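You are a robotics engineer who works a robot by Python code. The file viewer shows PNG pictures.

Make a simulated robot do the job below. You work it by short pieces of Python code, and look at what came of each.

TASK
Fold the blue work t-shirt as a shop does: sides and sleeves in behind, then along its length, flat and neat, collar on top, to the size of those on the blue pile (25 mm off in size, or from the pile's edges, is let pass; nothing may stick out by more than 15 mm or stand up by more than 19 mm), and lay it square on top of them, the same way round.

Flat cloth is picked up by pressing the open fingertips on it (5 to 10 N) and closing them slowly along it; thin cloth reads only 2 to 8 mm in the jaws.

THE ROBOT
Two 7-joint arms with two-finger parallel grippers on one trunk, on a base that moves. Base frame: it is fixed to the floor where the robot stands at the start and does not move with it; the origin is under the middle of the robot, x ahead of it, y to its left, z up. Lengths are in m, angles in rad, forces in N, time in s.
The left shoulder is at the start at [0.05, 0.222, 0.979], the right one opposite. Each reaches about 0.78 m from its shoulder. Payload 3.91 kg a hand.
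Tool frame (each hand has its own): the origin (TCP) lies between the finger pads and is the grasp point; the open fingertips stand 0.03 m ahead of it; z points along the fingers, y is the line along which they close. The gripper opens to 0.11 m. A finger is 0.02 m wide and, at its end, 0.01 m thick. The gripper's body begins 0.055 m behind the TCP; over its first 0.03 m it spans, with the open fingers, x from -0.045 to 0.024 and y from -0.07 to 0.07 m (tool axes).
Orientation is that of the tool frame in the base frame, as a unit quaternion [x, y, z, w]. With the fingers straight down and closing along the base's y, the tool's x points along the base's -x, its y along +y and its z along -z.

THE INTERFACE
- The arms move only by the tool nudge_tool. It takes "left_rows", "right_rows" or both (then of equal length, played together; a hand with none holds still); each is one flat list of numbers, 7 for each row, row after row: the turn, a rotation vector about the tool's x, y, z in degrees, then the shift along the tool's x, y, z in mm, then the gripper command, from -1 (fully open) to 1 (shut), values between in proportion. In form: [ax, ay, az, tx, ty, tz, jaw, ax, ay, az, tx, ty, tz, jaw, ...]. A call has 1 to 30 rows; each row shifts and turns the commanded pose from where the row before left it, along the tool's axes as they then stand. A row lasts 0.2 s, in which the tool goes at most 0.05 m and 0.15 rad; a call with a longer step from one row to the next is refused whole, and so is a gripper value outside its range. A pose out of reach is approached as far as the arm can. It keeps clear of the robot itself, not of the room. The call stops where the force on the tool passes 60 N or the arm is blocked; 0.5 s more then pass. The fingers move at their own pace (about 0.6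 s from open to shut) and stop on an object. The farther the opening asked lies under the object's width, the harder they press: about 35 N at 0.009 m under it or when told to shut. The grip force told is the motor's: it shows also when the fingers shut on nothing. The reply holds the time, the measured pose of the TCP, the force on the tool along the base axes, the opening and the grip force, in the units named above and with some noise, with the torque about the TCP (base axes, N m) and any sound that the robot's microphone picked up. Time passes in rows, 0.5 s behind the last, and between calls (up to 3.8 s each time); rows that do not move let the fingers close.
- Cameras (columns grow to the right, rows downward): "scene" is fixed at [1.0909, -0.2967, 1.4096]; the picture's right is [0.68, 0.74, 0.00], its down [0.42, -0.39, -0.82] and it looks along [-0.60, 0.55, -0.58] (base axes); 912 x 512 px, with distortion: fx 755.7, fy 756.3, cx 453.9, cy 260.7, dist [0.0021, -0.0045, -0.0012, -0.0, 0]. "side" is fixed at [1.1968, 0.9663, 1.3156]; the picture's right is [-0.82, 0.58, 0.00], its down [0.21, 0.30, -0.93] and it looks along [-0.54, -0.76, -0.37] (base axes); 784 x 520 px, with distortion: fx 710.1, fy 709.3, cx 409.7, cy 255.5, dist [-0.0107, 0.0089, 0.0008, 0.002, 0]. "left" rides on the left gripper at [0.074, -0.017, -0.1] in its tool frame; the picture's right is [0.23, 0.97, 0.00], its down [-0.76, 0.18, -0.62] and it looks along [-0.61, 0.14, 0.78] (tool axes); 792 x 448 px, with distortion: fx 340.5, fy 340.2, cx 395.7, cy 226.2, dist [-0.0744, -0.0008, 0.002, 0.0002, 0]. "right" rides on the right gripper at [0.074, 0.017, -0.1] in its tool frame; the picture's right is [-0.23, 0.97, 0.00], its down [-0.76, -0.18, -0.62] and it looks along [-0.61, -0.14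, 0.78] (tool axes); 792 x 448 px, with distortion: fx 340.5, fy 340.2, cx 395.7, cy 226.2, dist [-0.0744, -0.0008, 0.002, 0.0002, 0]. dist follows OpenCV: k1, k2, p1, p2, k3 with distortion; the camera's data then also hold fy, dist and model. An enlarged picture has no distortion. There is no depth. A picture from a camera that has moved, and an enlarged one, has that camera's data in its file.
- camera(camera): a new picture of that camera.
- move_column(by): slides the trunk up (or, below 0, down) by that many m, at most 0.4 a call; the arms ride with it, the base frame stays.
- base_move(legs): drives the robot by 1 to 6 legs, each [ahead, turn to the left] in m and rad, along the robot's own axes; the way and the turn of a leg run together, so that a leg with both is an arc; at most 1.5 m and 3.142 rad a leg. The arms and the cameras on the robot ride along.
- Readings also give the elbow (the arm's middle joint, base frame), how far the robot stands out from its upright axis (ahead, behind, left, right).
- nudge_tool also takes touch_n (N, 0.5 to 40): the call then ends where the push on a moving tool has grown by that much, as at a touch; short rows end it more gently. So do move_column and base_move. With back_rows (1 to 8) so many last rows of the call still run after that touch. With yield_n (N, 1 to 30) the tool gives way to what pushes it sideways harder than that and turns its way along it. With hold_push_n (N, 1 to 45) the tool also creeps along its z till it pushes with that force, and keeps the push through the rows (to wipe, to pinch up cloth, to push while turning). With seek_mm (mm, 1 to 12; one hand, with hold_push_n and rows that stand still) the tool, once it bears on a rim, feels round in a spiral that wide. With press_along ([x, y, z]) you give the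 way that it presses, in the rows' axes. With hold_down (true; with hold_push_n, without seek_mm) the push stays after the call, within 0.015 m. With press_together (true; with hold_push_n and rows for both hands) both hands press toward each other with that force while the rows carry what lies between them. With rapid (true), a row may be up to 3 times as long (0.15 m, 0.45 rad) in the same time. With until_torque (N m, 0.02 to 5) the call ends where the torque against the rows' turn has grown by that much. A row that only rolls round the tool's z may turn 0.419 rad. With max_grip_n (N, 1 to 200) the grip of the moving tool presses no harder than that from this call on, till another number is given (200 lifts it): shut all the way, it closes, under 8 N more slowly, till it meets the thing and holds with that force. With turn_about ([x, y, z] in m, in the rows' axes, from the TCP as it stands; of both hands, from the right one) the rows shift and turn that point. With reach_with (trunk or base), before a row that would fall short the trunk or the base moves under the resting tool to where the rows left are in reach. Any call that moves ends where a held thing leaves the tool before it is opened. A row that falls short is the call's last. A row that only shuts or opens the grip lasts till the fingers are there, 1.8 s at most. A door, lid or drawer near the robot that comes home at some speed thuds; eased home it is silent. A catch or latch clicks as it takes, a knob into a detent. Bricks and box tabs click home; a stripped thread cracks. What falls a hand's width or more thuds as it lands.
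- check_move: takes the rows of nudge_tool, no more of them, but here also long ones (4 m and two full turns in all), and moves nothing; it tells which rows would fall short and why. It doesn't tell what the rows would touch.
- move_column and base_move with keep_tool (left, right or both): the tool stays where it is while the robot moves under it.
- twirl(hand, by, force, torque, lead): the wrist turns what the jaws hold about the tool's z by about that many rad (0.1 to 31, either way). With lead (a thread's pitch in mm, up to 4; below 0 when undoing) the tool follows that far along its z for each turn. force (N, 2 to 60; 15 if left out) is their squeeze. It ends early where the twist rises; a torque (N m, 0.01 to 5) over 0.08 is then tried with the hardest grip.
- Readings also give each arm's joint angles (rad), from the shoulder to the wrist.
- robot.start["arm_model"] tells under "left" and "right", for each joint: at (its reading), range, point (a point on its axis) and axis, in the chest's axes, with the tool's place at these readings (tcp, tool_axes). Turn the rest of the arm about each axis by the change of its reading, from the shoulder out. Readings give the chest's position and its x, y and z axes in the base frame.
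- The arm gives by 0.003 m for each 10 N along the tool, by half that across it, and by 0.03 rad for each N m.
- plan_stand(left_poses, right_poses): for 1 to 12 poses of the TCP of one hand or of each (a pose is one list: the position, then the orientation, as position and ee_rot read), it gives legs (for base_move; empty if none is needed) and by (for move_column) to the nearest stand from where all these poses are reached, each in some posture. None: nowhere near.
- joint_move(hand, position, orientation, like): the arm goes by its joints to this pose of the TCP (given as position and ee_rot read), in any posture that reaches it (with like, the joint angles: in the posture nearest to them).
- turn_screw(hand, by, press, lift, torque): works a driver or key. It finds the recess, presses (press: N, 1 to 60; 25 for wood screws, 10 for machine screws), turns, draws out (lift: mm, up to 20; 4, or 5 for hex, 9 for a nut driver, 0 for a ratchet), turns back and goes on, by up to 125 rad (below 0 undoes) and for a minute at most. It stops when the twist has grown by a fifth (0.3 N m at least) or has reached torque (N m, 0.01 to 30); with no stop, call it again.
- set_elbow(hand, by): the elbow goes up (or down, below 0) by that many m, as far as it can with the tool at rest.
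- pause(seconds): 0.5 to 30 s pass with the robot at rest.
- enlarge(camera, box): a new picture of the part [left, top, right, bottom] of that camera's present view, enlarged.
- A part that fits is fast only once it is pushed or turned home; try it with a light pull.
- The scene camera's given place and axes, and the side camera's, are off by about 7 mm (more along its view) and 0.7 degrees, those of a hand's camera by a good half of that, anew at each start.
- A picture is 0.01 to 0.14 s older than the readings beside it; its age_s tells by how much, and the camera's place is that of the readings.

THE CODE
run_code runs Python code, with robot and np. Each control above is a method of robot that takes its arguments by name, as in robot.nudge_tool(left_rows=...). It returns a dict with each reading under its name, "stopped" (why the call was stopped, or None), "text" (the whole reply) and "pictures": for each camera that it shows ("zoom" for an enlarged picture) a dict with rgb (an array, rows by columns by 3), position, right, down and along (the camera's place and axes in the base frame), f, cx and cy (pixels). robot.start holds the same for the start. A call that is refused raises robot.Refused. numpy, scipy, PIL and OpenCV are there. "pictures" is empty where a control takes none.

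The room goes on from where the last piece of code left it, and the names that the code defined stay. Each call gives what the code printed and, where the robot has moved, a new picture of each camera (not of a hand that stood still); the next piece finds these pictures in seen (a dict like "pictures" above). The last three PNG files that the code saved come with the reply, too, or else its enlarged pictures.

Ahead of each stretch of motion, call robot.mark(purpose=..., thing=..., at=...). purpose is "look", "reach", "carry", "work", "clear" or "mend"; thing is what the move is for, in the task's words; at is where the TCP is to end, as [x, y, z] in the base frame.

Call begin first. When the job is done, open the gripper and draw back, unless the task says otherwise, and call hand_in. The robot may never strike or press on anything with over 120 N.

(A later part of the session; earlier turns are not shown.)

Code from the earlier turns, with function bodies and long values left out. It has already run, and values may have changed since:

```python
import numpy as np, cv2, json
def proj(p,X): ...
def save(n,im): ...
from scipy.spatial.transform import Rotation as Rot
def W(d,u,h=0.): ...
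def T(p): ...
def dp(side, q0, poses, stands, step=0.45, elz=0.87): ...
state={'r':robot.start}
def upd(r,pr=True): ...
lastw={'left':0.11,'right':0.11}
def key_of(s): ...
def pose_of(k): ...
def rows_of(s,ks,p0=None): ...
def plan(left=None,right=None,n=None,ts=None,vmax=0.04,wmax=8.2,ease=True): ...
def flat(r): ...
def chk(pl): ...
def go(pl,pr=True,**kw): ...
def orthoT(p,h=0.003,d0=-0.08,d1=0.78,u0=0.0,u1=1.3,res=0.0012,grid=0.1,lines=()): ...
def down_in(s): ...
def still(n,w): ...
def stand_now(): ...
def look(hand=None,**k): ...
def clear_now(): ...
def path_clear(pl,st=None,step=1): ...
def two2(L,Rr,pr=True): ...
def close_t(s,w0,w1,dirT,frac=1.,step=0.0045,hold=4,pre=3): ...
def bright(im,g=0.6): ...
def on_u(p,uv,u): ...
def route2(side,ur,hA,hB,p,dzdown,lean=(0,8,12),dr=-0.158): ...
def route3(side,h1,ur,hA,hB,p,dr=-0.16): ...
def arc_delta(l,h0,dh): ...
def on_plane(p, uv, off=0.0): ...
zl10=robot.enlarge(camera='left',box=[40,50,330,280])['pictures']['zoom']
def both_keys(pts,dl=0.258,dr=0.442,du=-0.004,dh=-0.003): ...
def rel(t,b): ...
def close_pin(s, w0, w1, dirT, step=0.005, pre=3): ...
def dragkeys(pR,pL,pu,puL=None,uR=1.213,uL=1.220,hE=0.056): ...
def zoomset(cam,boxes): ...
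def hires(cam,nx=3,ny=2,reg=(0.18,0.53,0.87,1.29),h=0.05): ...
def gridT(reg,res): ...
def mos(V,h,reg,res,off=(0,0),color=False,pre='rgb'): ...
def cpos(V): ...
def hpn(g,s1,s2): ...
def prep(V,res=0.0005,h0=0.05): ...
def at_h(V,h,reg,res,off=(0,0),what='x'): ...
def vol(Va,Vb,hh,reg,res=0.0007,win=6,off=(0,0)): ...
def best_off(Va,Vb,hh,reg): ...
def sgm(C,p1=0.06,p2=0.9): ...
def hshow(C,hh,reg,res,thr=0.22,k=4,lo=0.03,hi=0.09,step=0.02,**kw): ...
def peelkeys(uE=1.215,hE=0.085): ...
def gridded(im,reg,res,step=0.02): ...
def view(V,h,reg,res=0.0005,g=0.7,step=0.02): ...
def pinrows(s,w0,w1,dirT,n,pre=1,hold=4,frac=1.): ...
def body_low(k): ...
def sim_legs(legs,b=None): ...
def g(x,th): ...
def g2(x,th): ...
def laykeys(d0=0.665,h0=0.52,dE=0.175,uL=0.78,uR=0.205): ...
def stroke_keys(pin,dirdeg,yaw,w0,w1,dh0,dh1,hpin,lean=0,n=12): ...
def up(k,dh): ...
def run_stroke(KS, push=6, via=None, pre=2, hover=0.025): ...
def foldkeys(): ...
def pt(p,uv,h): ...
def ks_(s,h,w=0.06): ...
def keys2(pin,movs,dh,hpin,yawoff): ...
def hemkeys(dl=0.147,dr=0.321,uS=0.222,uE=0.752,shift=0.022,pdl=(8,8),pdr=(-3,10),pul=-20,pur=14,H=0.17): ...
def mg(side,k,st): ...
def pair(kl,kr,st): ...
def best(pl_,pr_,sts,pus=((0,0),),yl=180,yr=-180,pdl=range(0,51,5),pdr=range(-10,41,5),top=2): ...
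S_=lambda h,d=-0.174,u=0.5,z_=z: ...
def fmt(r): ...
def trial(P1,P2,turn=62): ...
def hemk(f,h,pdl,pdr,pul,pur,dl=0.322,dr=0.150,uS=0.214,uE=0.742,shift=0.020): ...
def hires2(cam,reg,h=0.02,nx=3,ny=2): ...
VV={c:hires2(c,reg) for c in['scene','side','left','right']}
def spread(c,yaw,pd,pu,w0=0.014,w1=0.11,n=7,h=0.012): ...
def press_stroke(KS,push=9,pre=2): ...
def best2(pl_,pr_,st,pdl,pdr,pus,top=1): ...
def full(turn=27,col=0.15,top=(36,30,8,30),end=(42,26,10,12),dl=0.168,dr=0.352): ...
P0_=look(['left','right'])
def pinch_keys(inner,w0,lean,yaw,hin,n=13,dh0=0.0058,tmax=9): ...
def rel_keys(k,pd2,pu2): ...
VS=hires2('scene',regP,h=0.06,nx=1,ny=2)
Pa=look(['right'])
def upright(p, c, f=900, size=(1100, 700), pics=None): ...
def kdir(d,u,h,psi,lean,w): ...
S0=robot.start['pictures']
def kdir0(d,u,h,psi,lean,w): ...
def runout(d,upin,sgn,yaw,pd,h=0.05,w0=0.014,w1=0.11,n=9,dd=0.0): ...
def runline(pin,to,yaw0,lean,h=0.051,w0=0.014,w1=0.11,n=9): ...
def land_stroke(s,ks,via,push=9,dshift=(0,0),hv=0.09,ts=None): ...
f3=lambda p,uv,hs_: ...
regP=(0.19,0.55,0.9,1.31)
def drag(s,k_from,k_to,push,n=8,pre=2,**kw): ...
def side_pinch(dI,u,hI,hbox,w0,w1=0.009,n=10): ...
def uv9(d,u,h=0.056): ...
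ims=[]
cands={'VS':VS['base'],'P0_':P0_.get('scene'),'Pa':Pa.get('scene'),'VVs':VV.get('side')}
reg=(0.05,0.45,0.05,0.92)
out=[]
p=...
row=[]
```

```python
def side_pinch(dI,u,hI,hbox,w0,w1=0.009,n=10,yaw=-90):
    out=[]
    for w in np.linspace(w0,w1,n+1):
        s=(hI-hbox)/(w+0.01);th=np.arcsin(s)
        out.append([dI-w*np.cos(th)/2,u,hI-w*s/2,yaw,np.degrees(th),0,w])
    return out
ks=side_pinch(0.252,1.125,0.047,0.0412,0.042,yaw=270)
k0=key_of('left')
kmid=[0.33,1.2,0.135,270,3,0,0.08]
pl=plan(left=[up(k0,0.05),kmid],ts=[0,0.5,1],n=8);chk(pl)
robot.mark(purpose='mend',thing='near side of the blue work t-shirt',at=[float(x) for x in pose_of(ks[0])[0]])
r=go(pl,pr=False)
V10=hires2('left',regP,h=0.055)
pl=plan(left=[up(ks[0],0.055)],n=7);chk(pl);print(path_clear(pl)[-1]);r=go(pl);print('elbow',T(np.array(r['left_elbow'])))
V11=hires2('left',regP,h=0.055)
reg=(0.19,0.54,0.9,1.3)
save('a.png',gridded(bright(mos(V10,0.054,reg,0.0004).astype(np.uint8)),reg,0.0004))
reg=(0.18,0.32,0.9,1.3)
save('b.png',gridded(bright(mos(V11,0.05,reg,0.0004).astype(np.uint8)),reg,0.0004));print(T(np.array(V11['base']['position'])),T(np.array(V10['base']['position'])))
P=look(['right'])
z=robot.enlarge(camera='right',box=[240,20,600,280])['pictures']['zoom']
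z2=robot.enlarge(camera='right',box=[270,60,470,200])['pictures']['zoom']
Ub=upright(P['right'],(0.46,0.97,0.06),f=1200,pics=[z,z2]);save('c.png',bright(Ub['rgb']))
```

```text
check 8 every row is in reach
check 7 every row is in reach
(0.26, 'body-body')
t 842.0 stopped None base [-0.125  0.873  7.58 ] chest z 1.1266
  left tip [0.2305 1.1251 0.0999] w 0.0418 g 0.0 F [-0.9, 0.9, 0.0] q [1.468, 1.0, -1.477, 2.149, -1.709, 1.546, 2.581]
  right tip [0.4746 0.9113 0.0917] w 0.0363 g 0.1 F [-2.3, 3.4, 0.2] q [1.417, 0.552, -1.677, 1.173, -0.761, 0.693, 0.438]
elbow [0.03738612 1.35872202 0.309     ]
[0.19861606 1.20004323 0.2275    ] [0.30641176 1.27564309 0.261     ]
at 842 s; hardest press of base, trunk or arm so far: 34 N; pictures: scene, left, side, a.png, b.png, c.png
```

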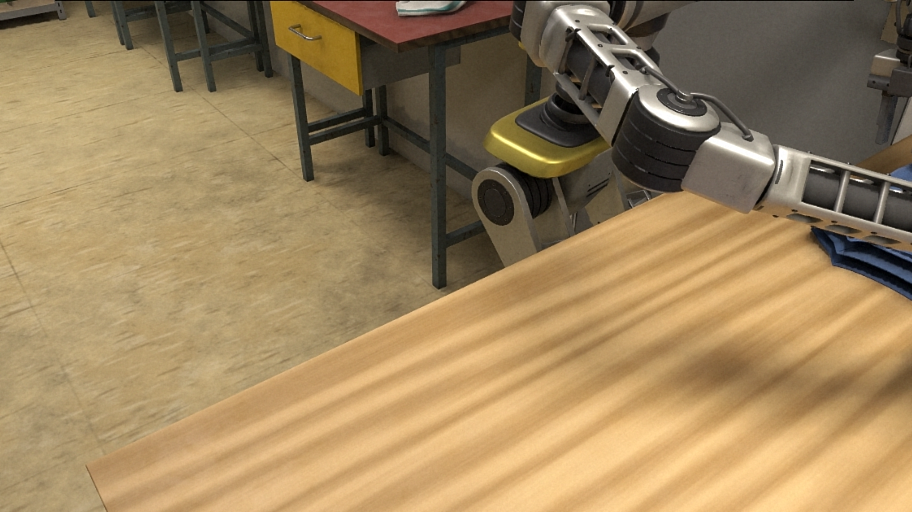

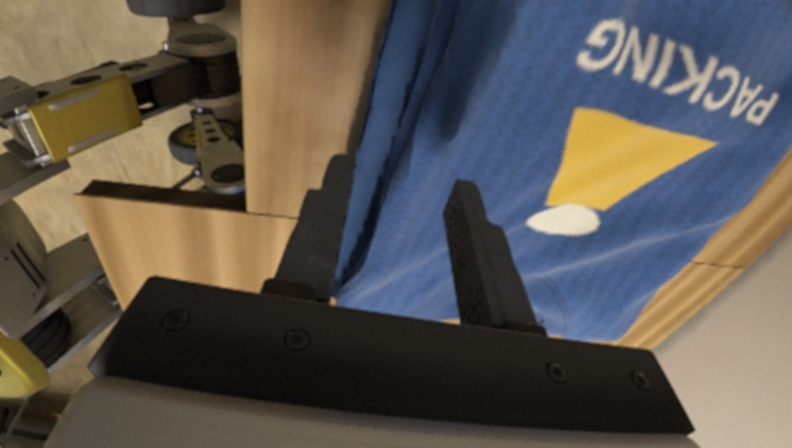

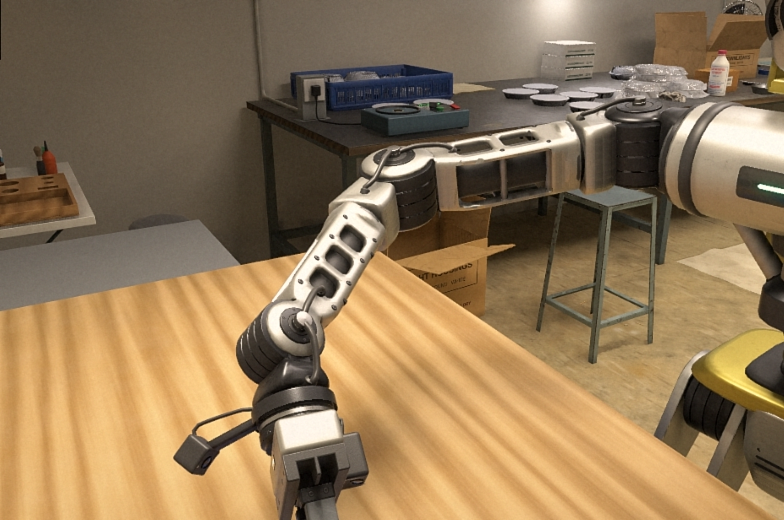

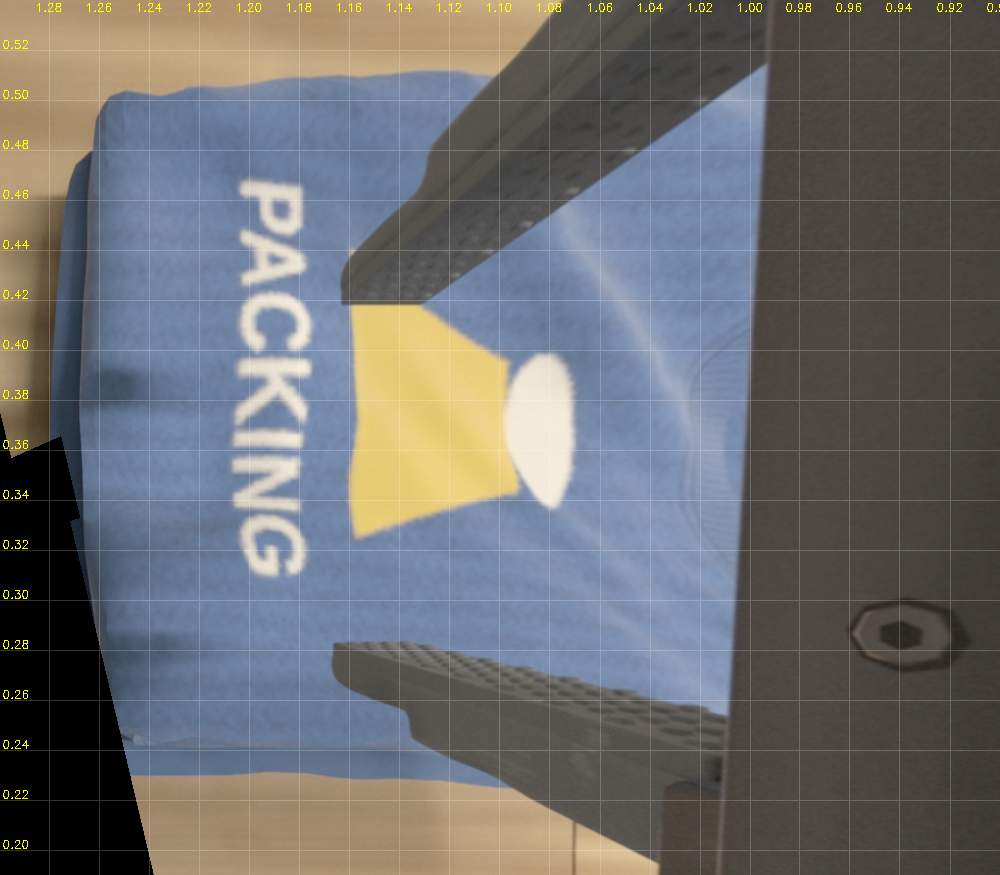

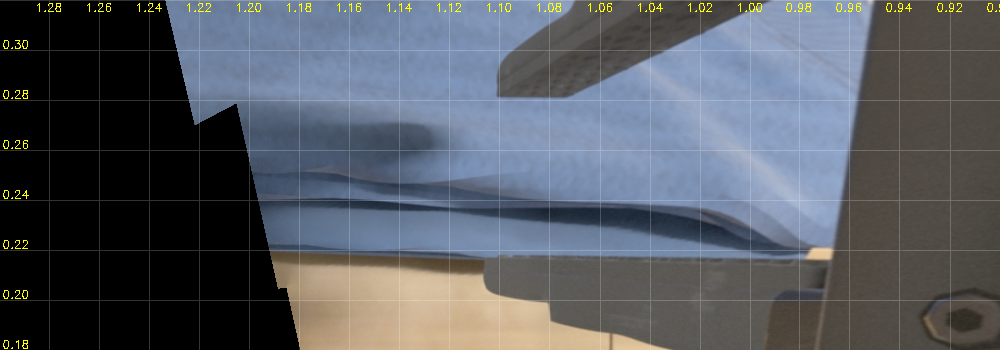

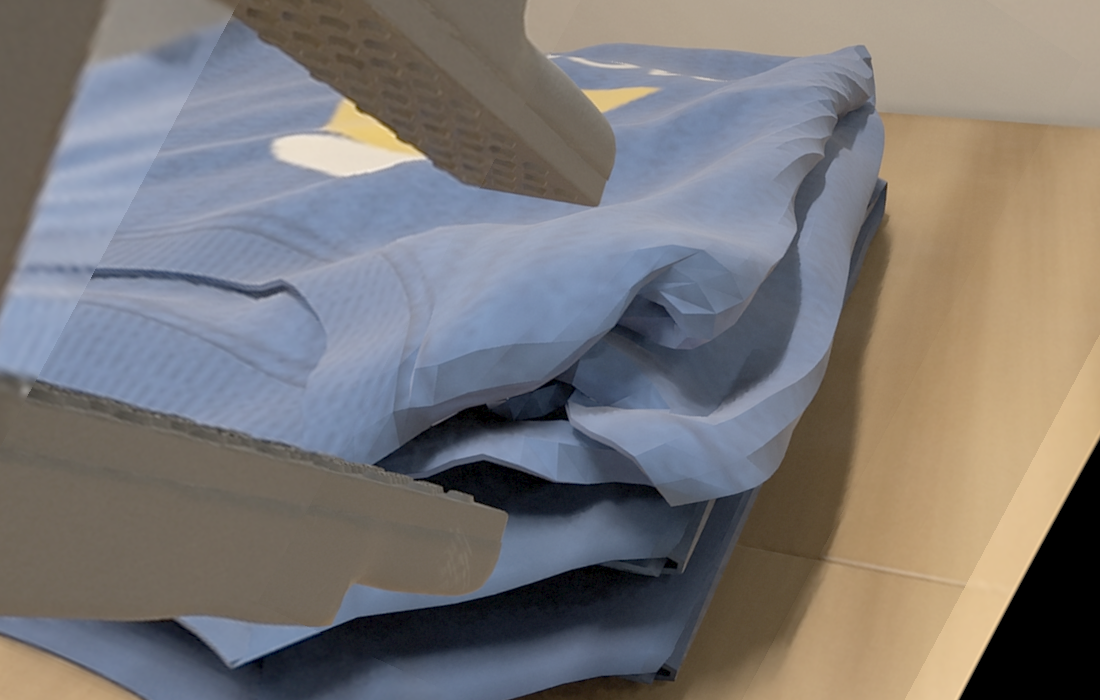

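```python
for pu in (0,10):
    ks=side_pinch(0.262,1.10,0.047,0.0412,0.04,yaw=270)
    for k in ks: k[5]=pu
    kend=list(ks[-1]);kend[0]-=0.018;kend[2]+=0.008
    pl=plan(left=[ks[0],ks[-1],kend],n=15);chk(pl)
    ps=[pose_of(k) for k in pl['keys']['left']];rr=dp('left',state['r']['left_joint angles'],ps,[stand_now()]*len(ps))
    print(pu,{k:(v if np.size(v)<4 else np.shape(v)) for k,v in rr.items()})
```

```text
check 15 every row is in reach
0 {'ok': True, 'margin': 0.25, 'Dmax': np.float64(0.328), 'Dmin': np.float64(0.284), 'q': (15, 7), 'el': (15, 3)}
check 15 every row is in reach
10 {'ok': True, 'margin': 0.22, 'Dmax': np.float64(0.331), 'Dmin': np.float64(0.288), 'q': (15, 7), 'el': (15, 3)}
at 842 s; hardest press of base, trunk or arm so far: 34 N; pictures: scene, side
```

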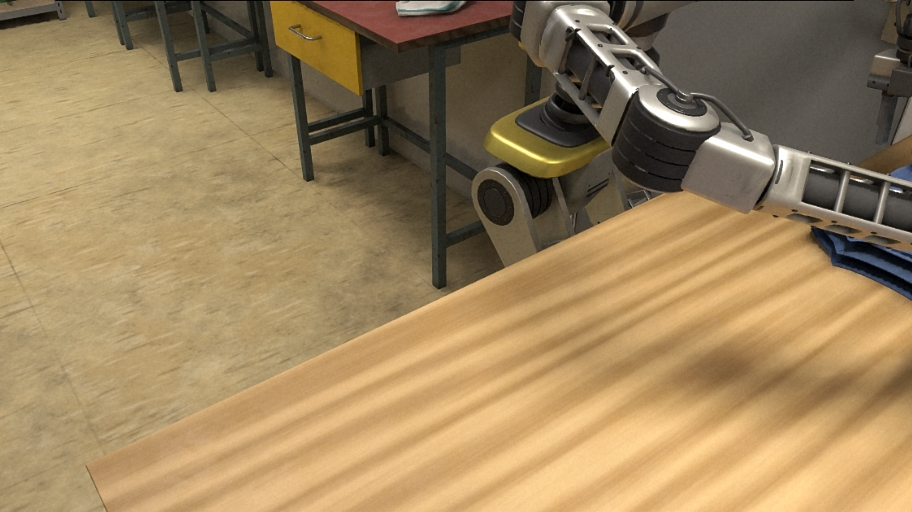

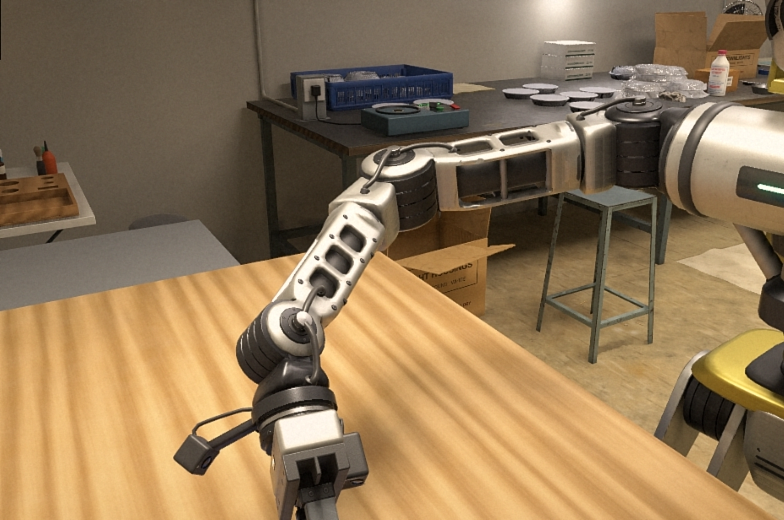

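```python
st=stand_now();Rz=Rot.from_euler('z',st[2]).as_matrix()
def elbows(s,pl):
    ps=[pose_of(k) for k in pl['keys'][s]];st=stand_now();rr=dp(s,state['r'][s+'_joint angles'],ps,[st]*len(ps));Rz=Rot.from_euler('z',st[2]).as_matrix()
    return np.array([T(Rz@e+np.array([st[0],st[1],st[3]])) for e in rr['el']]).round(3)
for pu in (0,10):
    ks=side_pinch(0.262,1.10,0.047,0.0412,0.04,yaw=270)
    for k in ks: k[5]=pu
    kend=list(ks[-1]);kend[0]-=0.018;kend[2]+=0.008
    pl=plan(left=[ks[0],ks[-1],kend],n=15);print(elbows('left',pl)[::2])
z=robot.enlarge(camera='scene',box=[800,0,912,120])['pictures']['zoom'];save('a.png',bright(z['rgb']))
```

```text
[[0.043 1.357 0.291]
 [0.051 1.35  0.278]
 [0.054 1.339 0.244]
 [0.051 1.34  0.242]
 [0.029 1.329 0.189]
 [0.027 1.33  0.189]
 [0.024 1.332 0.19 ]
 [0.021 1.335 0.19 ]]
[[0.048 1.354 0.291]
 [0.069 1.337 0.278]
 [0.086 1.321 0.267]
 [0.079 1.319 0.24 ]
 [0.071 1.324 0.236]
 [0.07  1.325 0.237]
 [0.068 1.327 0.238]
 [0.065 1.329 0.239]]
at 842 s; hardest press of base, trunk or arm so far: 34 N; pictures: a.png
```

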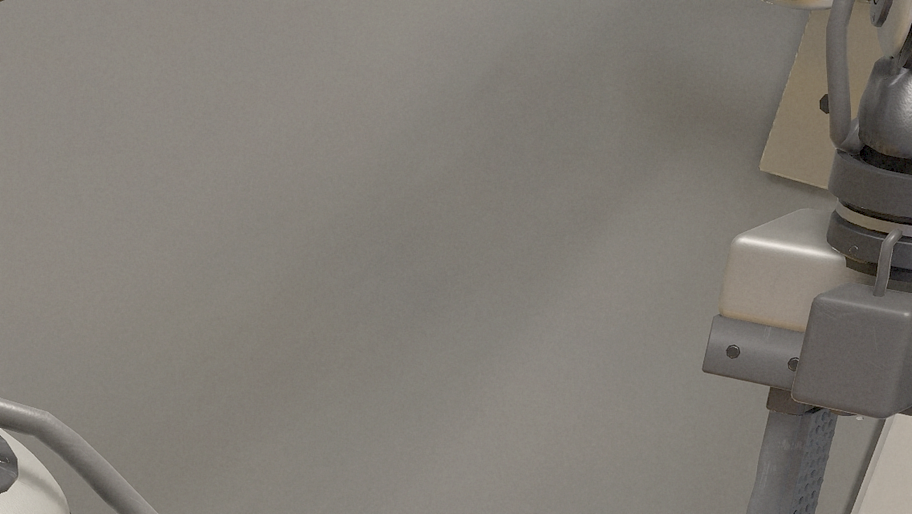

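```python
r=robot.set_elbow(hand='left',by=0.13);upd(r);print('elbow',T(np.array(r['left_elbow'])))
ks=side_pinch(0.262,1.10,0.047,0.0412,0.04,yaw=270)
pl=plan(left=[up(ks[0],0.035),up(ks[0],0.004)],n=8,ts=[0,0.45,1]);chk(pl);print(elbows('left',pl)[::2])
r=go(pl);print('elbow',T(np.array(r['left_elbow'])))
pl=plan(left=[ks[0]],n=2);r=go(pl)
z=robot.enlarge(camera='left',box=[260,20,560,260])['pictures']['zoom'];save('b.png',bright(z['rgb']))
```

```text
t 843.5 stopped None base [-0.125  0.873  7.58 ] chest z 1.1276
  left tip [0.2309 1.1252 0.0998] w 0.0418 g 0.0 F [-0.6, 3.0, -0.1] q [2.175, 0.848, -2.32, 2.149, -1.477, 1.084, 2.592]
  right tip [0.4746 0.9112 0.0916] w 0.0363 g 0.1 F [-2.3, 3.7, 0.5] q [1.419, 0.55, -1.686, 1.171, -0.75, 0.689, 0.431]
elbow [0.04284643 1.33312544 0.434     ]
check 8 every row is in reach
[[0.048 1.352 0.372]
 [0.061 1.345 0.289]
 [0.062 1.343 0.281]
 [0.06  1.343 0.273]]
t 845.4 stopped None base [-0.125  0.873  7.58 ] chest z 1.127
  left tip [0.2422 1.0995 0.0486] w 0.0391 g 0.0 F [-1.3, 1.8, 1.8] q [1.89, 0.787, -2.164, 2.084, -1.656, 1.098, 2.709]
  right tip [0.4746 0.9114 0.0914] w 0.0363 g 0.0 F [-2.0, 3.4, 0.0] q [1.421, 0.55, -1.686, 1.173, -0.75, 0.689, 0.433]
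elbow [0.07892459 1.3235147  0.385     ]
t 846.3 stopped None base [-0.125  0.873  7.58 ] chest z 1.127
  left tip [0.2417 1.1002 0.0455] w 0.0391 g 0.5 F [-1.7, 1.0, 2.7] q [1.885, 0.789, -2.169, 2.091, -1.679, 1.091, 2.724]
  right tip [0.4746 0.9111 0.0915] w 0.0363 g 0.0 F [-2.0, 3.5, 0.1] q [1.421, 0.552, -1.686, 1.173, -0.75, 0.689, 0.433]
at 846 s; hardest press of base, trunk or arm so far: 34 N; pictures: scene, left, side, b.png
```

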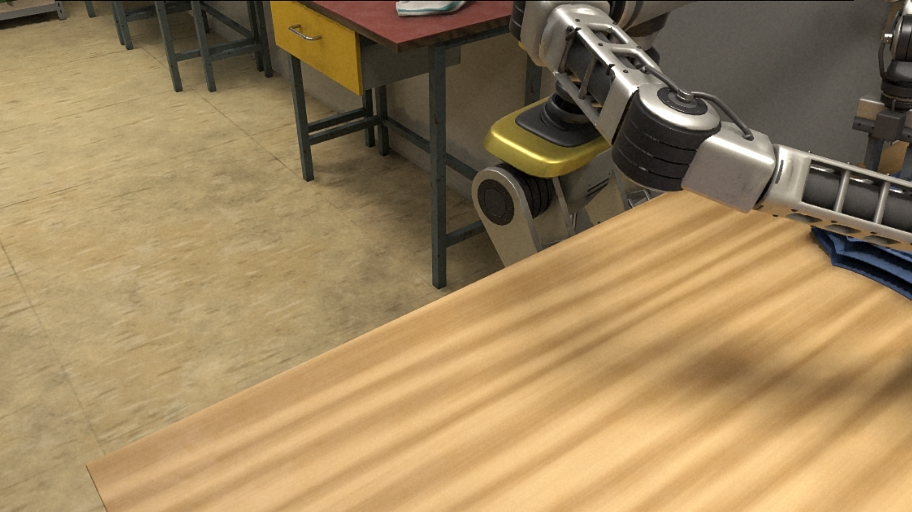

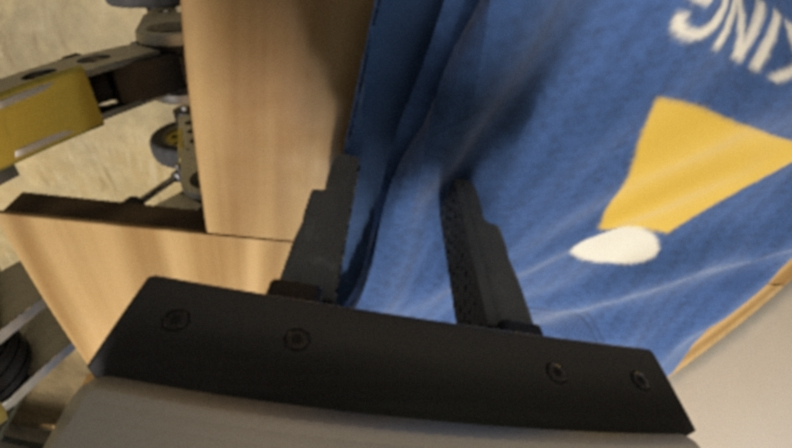

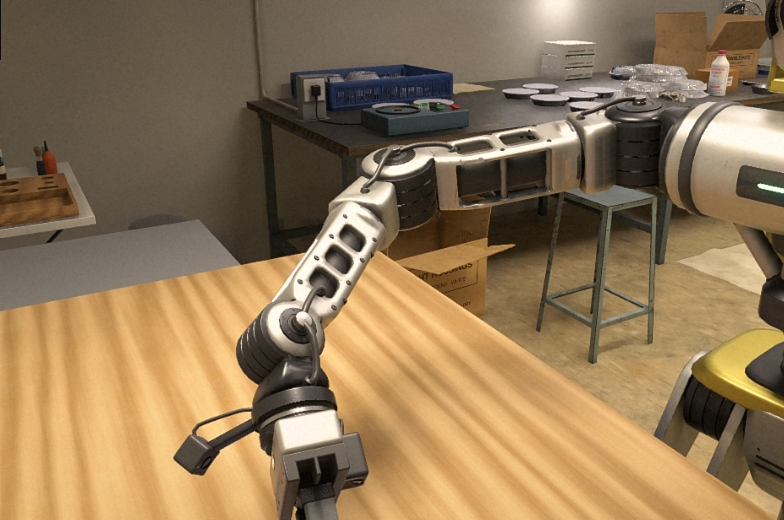

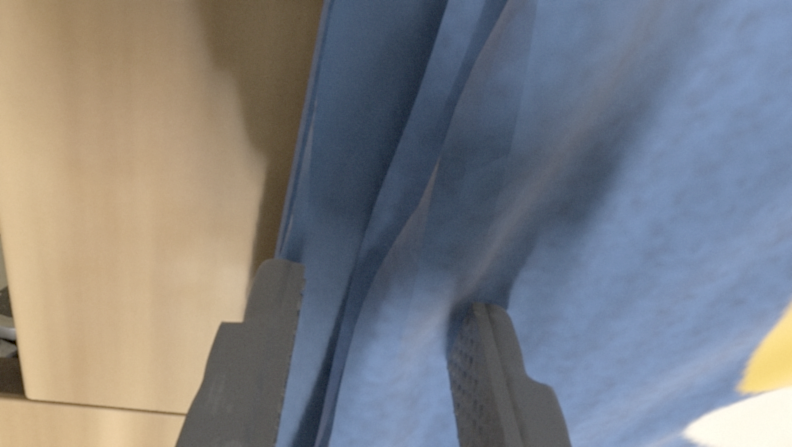

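```python
ks2=[list(k) for k in ks]
for i,k in enumerate(ks2): k[2]-=0.0008*min(1,i/2)
rows=flat(rows_of('left',ks2[1:],pose_of(ks[0])))+flat([[0,0,0,0,0,0,1]]*4)
t=robot.check_move(left_rows=rows)['text'];print(t);assert 'every row' in t
r=robot.nudge_tool(left_rows=rows);lastw['left']=0.0;upd(r);print('elbow',T(np.array(r['left_elbow'])))
z=robot.enlarge(camera='left',box=[260,20,560,260])['pictures']['zoom'];save('b.png',bright(z['rgb']))
```

```text
every row is in reach
t 849.8 stopped None base [-0.125  0.873  7.58 ] chest z 1.1269
  left tip [0.2571 1.0999 0.047 ] w 0.0043 g 23.7 F [-3.1, 0.7, 4.5] q [1.773, 0.874, -2.07, 2.189, -1.988, 1.112, 2.868]
  right tip [0.4744 0.9112 0.0916] w 0.0363 g 0.1 F [-1.9, 2.8, 0.2] q [1.421, 0.552, -1.686, 1.173, -0.75, 0.689, 0.433]
elbow [0.06526632 1.34029122 0.358     ]
at 850 s; hardest press of base, trunk or arm so far: 34 N; pictures: scene, left, side, b.png
```

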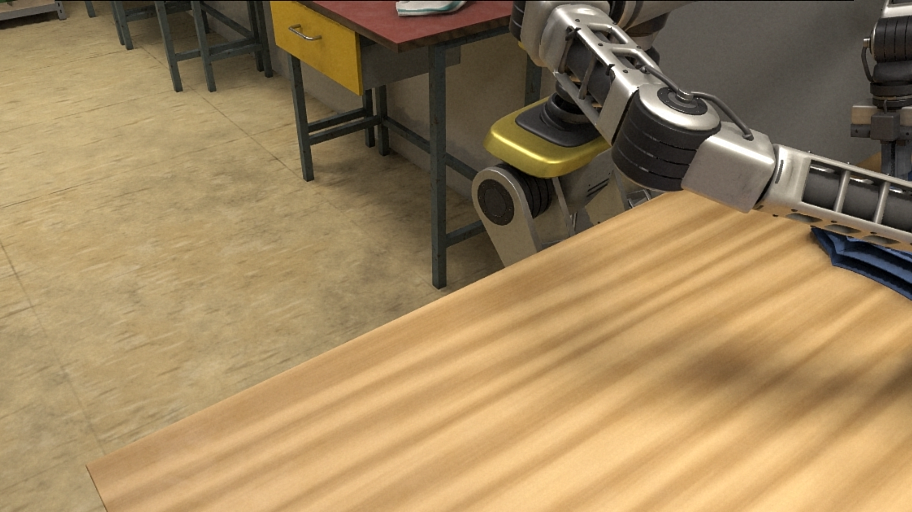

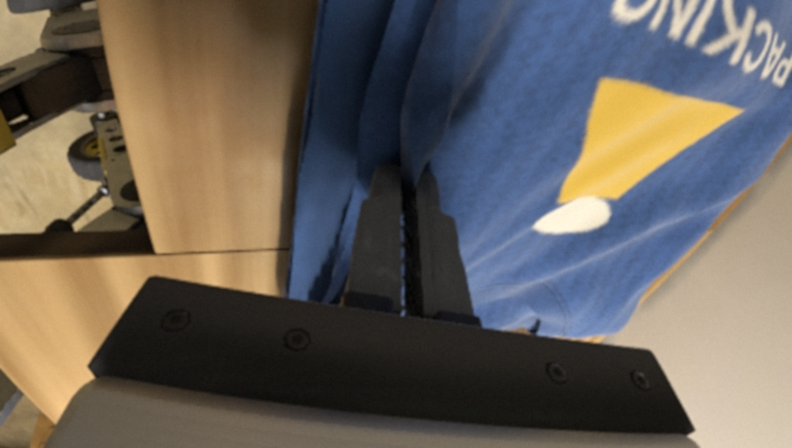

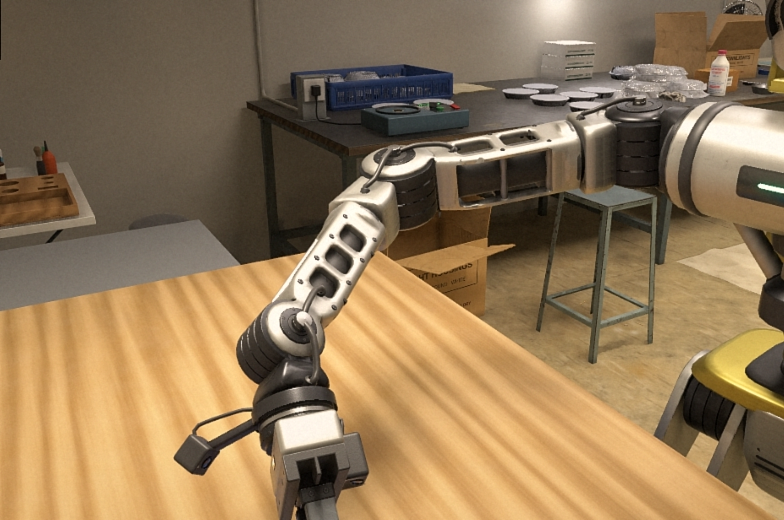

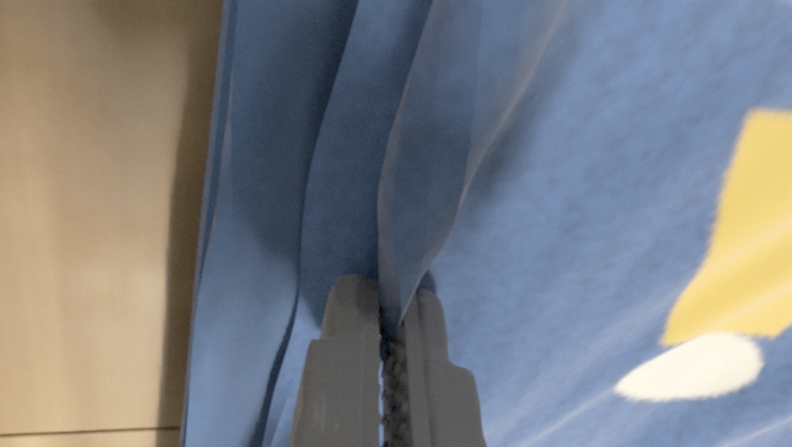

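```python
def side_pinch2(dI,u,hI,hbox,w0,w1=0.009,n=10,yaw=270,tmax=15):
    out=[]
    for w in np.linspace(w0,w1,n+1):
        s=min((hI-hbox)/(w+0.01),np.sin(np.radians(tmax)));th=np.arcsin(s)
        out.append([dI-w*np.cos(th)/2,u,hI-w*s/2,yaw,np.degrees(th),0,w])
    return out
kso=side_pinch2(0.262,1.10,0.0478,0.0428,0.012,0.040,n=7)
ks=side_pinch2(0.263,1.10,0.0476,0.0392,0.040)
print(np.round(kso[-1],4),np.round(ks[0],4))
k0=key_of('left')
rows=flat(rows_of('left',kso+[ks[0],ks[0]],pose_of(k0)))
t=robot.check_move(left_rows=rows)['text'];print(t);assert 'every row' in t
r=robot.nudge_tool(left_rows=rows);lastw['left']=0.04;upd(r);print(r['left_moment'])
z=robot.enlarge(camera='left',box=[260,20,560,260])['pictures']['zoom'];save('b.png',bright(z['rgb']))
```

```text
[  0.2421   1.1      0.0458 270.       5.7392   0.       0.04  ] [  0.2433   1.1      0.0442 270.       9.6716   0.       0.04  ]
every row is in reach
t 852.0 stopped None base [-0.125  0.873  7.58 ] chest z 1.1269
  left tip [0.2443 1.1003 0.0438] w 0.04 g 0.0 F [-1.0, 0.4, 3.5] q [1.772, 0.845, -2.046, 2.117, -1.787, 1.159, 2.749]
  right tip [0.4745 0.9114 0.0916] w 0.0363 g 0.1 F [-1.7, 3.0, 0.3] q [1.421, 0.552, -1.686, 1.173, -0.75, 0.689, 0.433]
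[-0.05, -0.03, 0.12]
at 852 s; hardest press of base, trunk or arm so far: 34 N; pictures: scene, left, side, b.png
```

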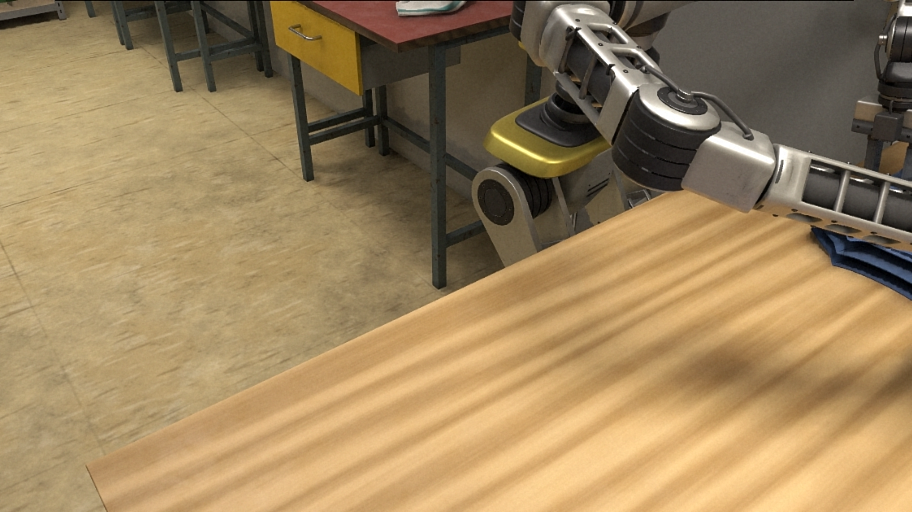

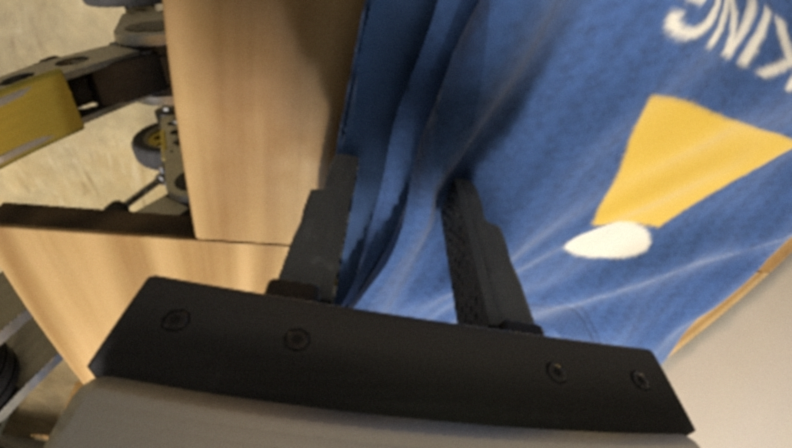

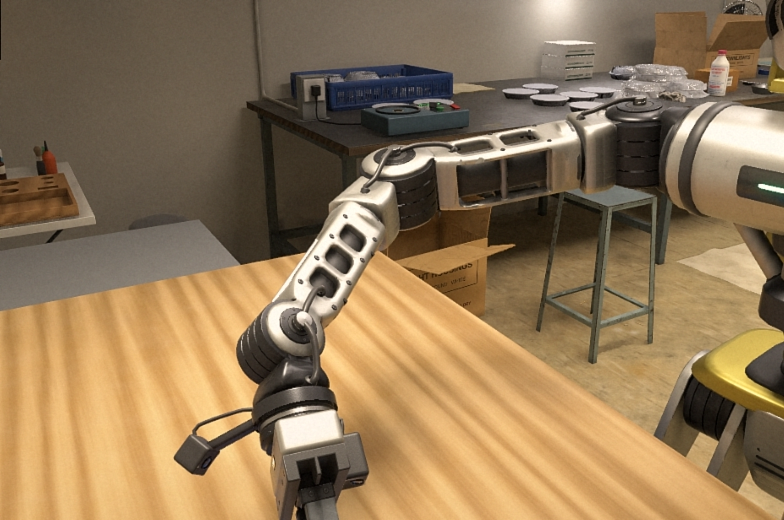

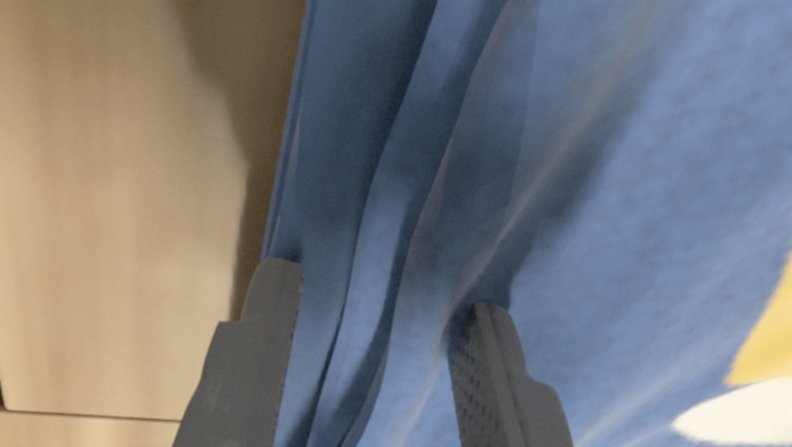

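```python
ks=side_pinch2(0.263,1.10,0.0476,0.0392,0.040,n=11,tmax=14)
rows=still(4,0.04)+flat(rows_of('left',ks[1:],pose_of(ks[0])))+flat([[0,0,0,0,0,0,1]]*4)
r=robot.nudge_tool(left_rows=rows,hold_push_n=7,press_along=down_in('left'));lastw['left']=0.0;upd(r);print(r['left_moment'],'elbow',T(np.array(r['left_elbow'])))
z=robot.enlarge(camera='left',box=[260,20,560,260])['pictures']['zoom'];save('b.png',bright(z['rgb']))
```

```text
t 855.9 stopped None base [-0.125  0.873  7.58 ] chest z 1.1269
  left tip [0.2587 1.0998 0.0451] w 0.0068 g 21.0 F [-2.1, 1.3, 6.8] q [1.758, 0.853, -2.039, 2.128, -1.885, 1.133, 2.794]
  right tip [0.4742 0.9112 0.0918] w 0.0363 g 0.1 F [-1.8, 2.5, 0.3] q [1.421, 0.552, -1.686, 1.173, -0.75, 0.689, 0.433]
[-0.08, 0.02, -0.01] elbow [0.07071939 1.33578966 0.356     ]
at 856 s; hardest press of base, trunk or arm so far: 34 N; pictures: scene, left, side, b.png
```

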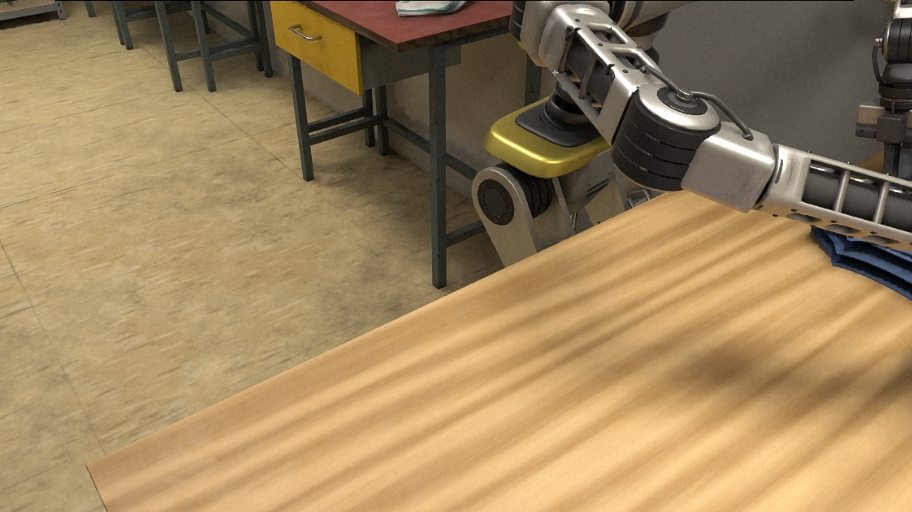

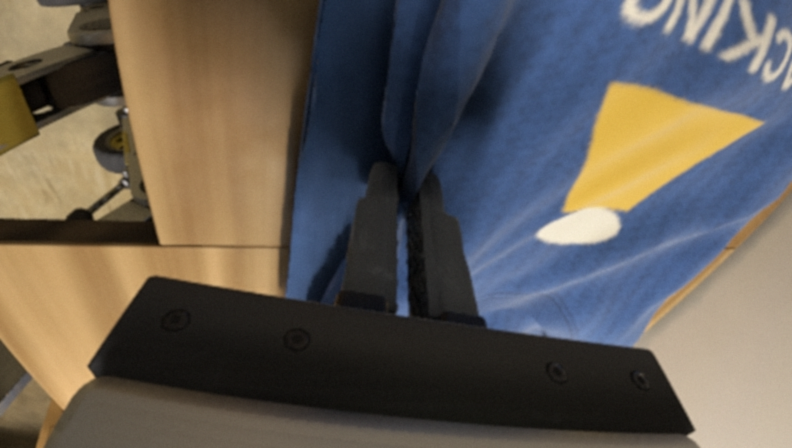

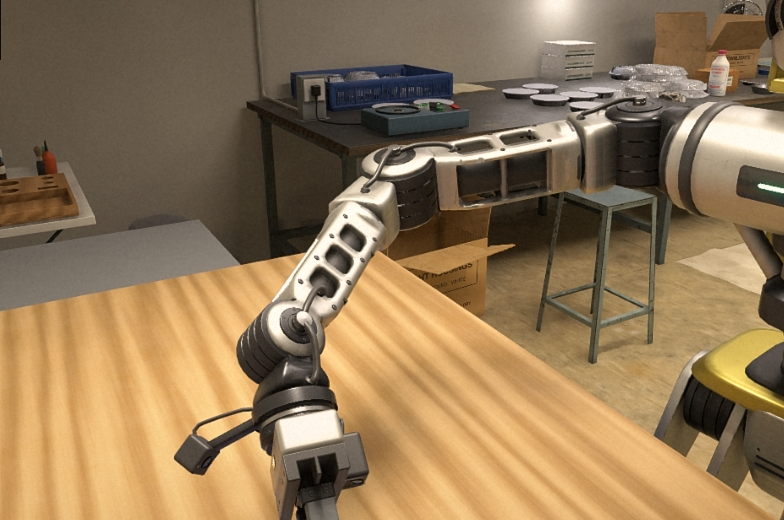

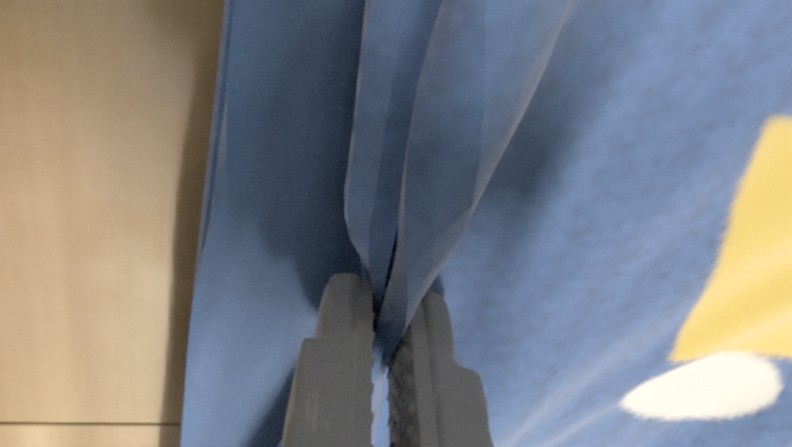

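```python
k0=key_of('left')
ka=[0.257,1.10,0.054,270,13,0,0.0];kb=[0.2395,1.10,0.055,270,12,0,0.0]
pl=plan(left=[ka,kb],n=8,ts=[0,0.35,1]);chk(pl)
robot.mark(purpose='mend',thing='near side of the blue work t-shirt',at=[float(x) for x in pose_of(kb)[0]])
r=go(pl);print('elbow',T(np.array(r['left_elbow'])))
P=look(['right'])
z=robot.enlarge(camera='right',box=[240,20,600,280])['pictures']['zoom']
z2=robot.enlarge(camera='right',box=[270,60,470,200])['pictures']['zoom']
Ub=upright(P['right'],(0.46,0.97,0.06),f=1200,pics=[z,z2])
def edge_ov(U,ds=(0.487,0.495,0.503),h=0.045):
    im=bright(U['rgb']).copy()
    for d,c in zip(ds,[(0,200,0),(255,200,0),(255,0,0)]):
        q=proj(U,np.array([W(d,u,h) for u in np.linspace(0.95,1.27,20)]));cv2.polylines(im,[q.round().astype(np.int32)],False,c,1)
    return im
save('c.png',edge_ov(Ub))
```

```text
check 8 every row is in reach
t 857.9 stopped None base [-0.125  0.873  7.58 ] chest z 1.1269
  left tip [0.2403 1.1011 0.0519] w 0.0068 g 19.5 F [1.1, 1.1, 0.4] q [1.777, 0.88, -2.028, 2.176, -1.84, 1.176, 2.784]
  right tip [0.4747 0.9113 0.0914] w 0.0363 g 0.0 F [-1.8, 2.2, 0.3] q [1.421, 0.552, -1.686, 1.173, -0.75, 0.689, 0.433]
elbow [0.06427086 1.34019607 0.359     ]
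at 858 s; hardest press of base, trunk or arm so far: 34 N; pictures: scene, left, side, c.png
```

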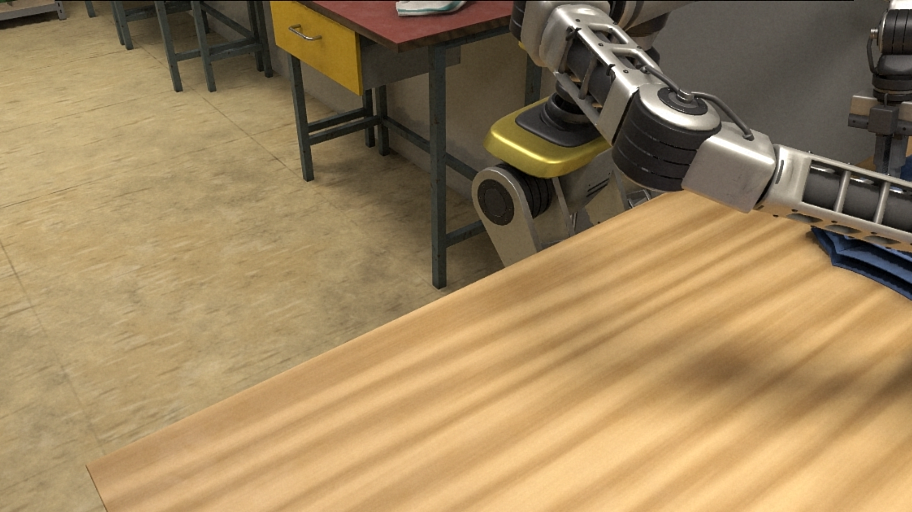

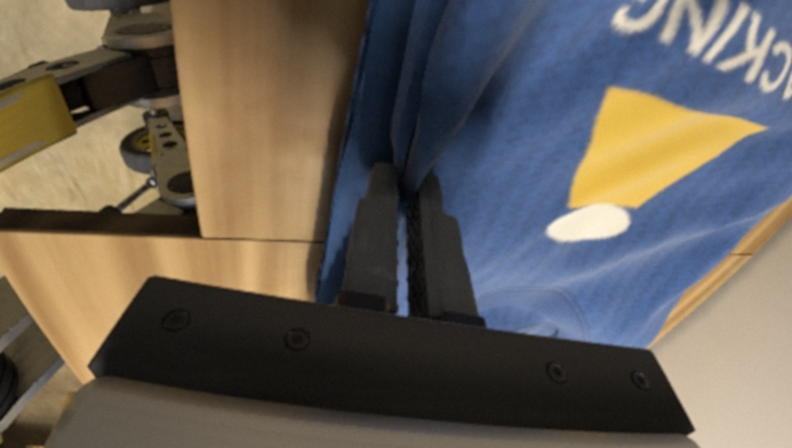

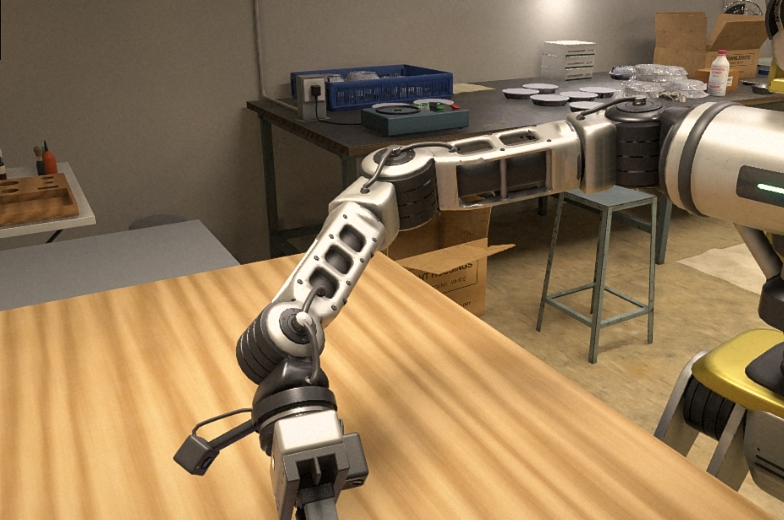

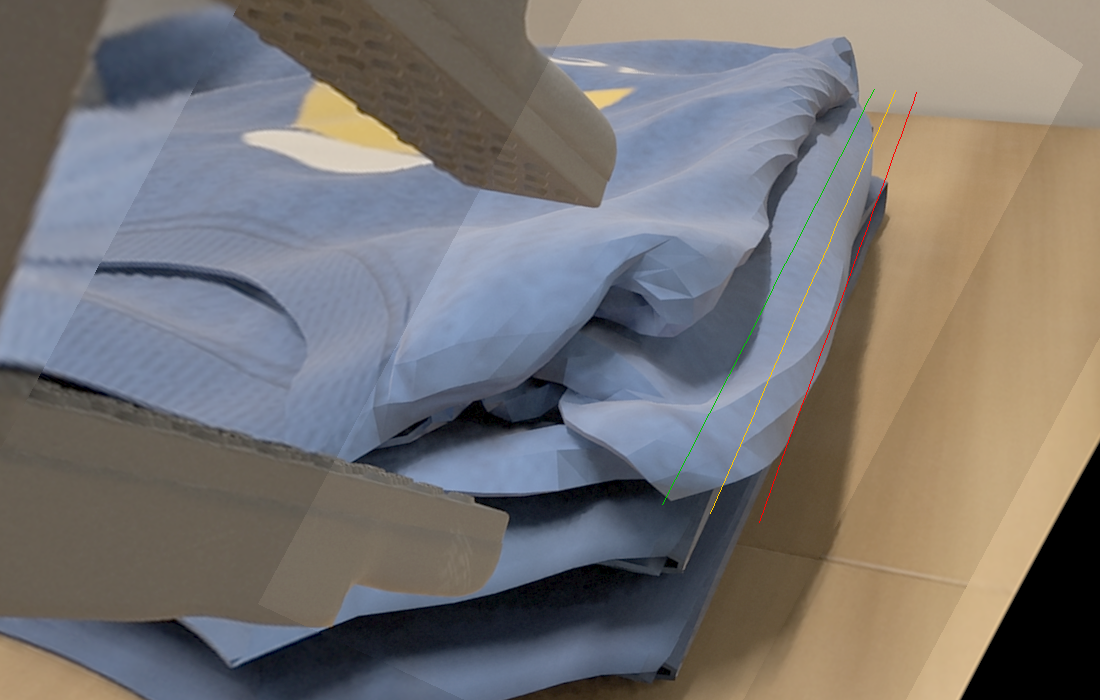

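```python
kc=[0.2275,1.099,0.055,270,11,0,0.0]
pl=plan(left=[kc],n=5);chk(pl);r=go(pl);print('elbow',T(np.array(r['left_elbow'])))
P=look(['right'])
z=robot.enlarge(camera='right',box=[240,20,600,280])['pictures']['zoom']
z2=robot.enlarge(camera='right',box=[270,60,470,200])['pictures']['zoom']
Ub=upright(P['right'],(0.46,0.97,0.06),f=1200,pics=[z,z2]);save('c.png',edge_ov(Ub))
V11=hires2('left',regP,h=0.055);reg=(0.18,0.32,0.9,1.3)
save('b.png',gridded(bright(mos(V11,0.05,reg,0.0004).astype(np.uint8)),reg,0.0004))
```

```text
check 5 every row is in reach
t 859.5 stopped None base [-0.125  0.873  7.58 ] chest z 1.1269
  left tip [0.2272 1.0988 0.0546] w 0.0068 g 19.9 F [1.3, 1.2, 0.5] q [1.78, 0.899, -2.021, 2.217, -1.827, 1.192, 2.806]
  right tip [0.4747 0.9113 0.0914] w 0.0363 g 0.1 F [-1.9, 2.2, 0.3] q [1.421, 0.552, -1.686, 1.173, -0.75, 0.689, 0.433]
elbow [0.05891294 1.34370217 0.359     ]
at 860 s; hardest press of base, trunk or arm so far: 34 N; pictures: scene, left, side, c.png, b.png
```

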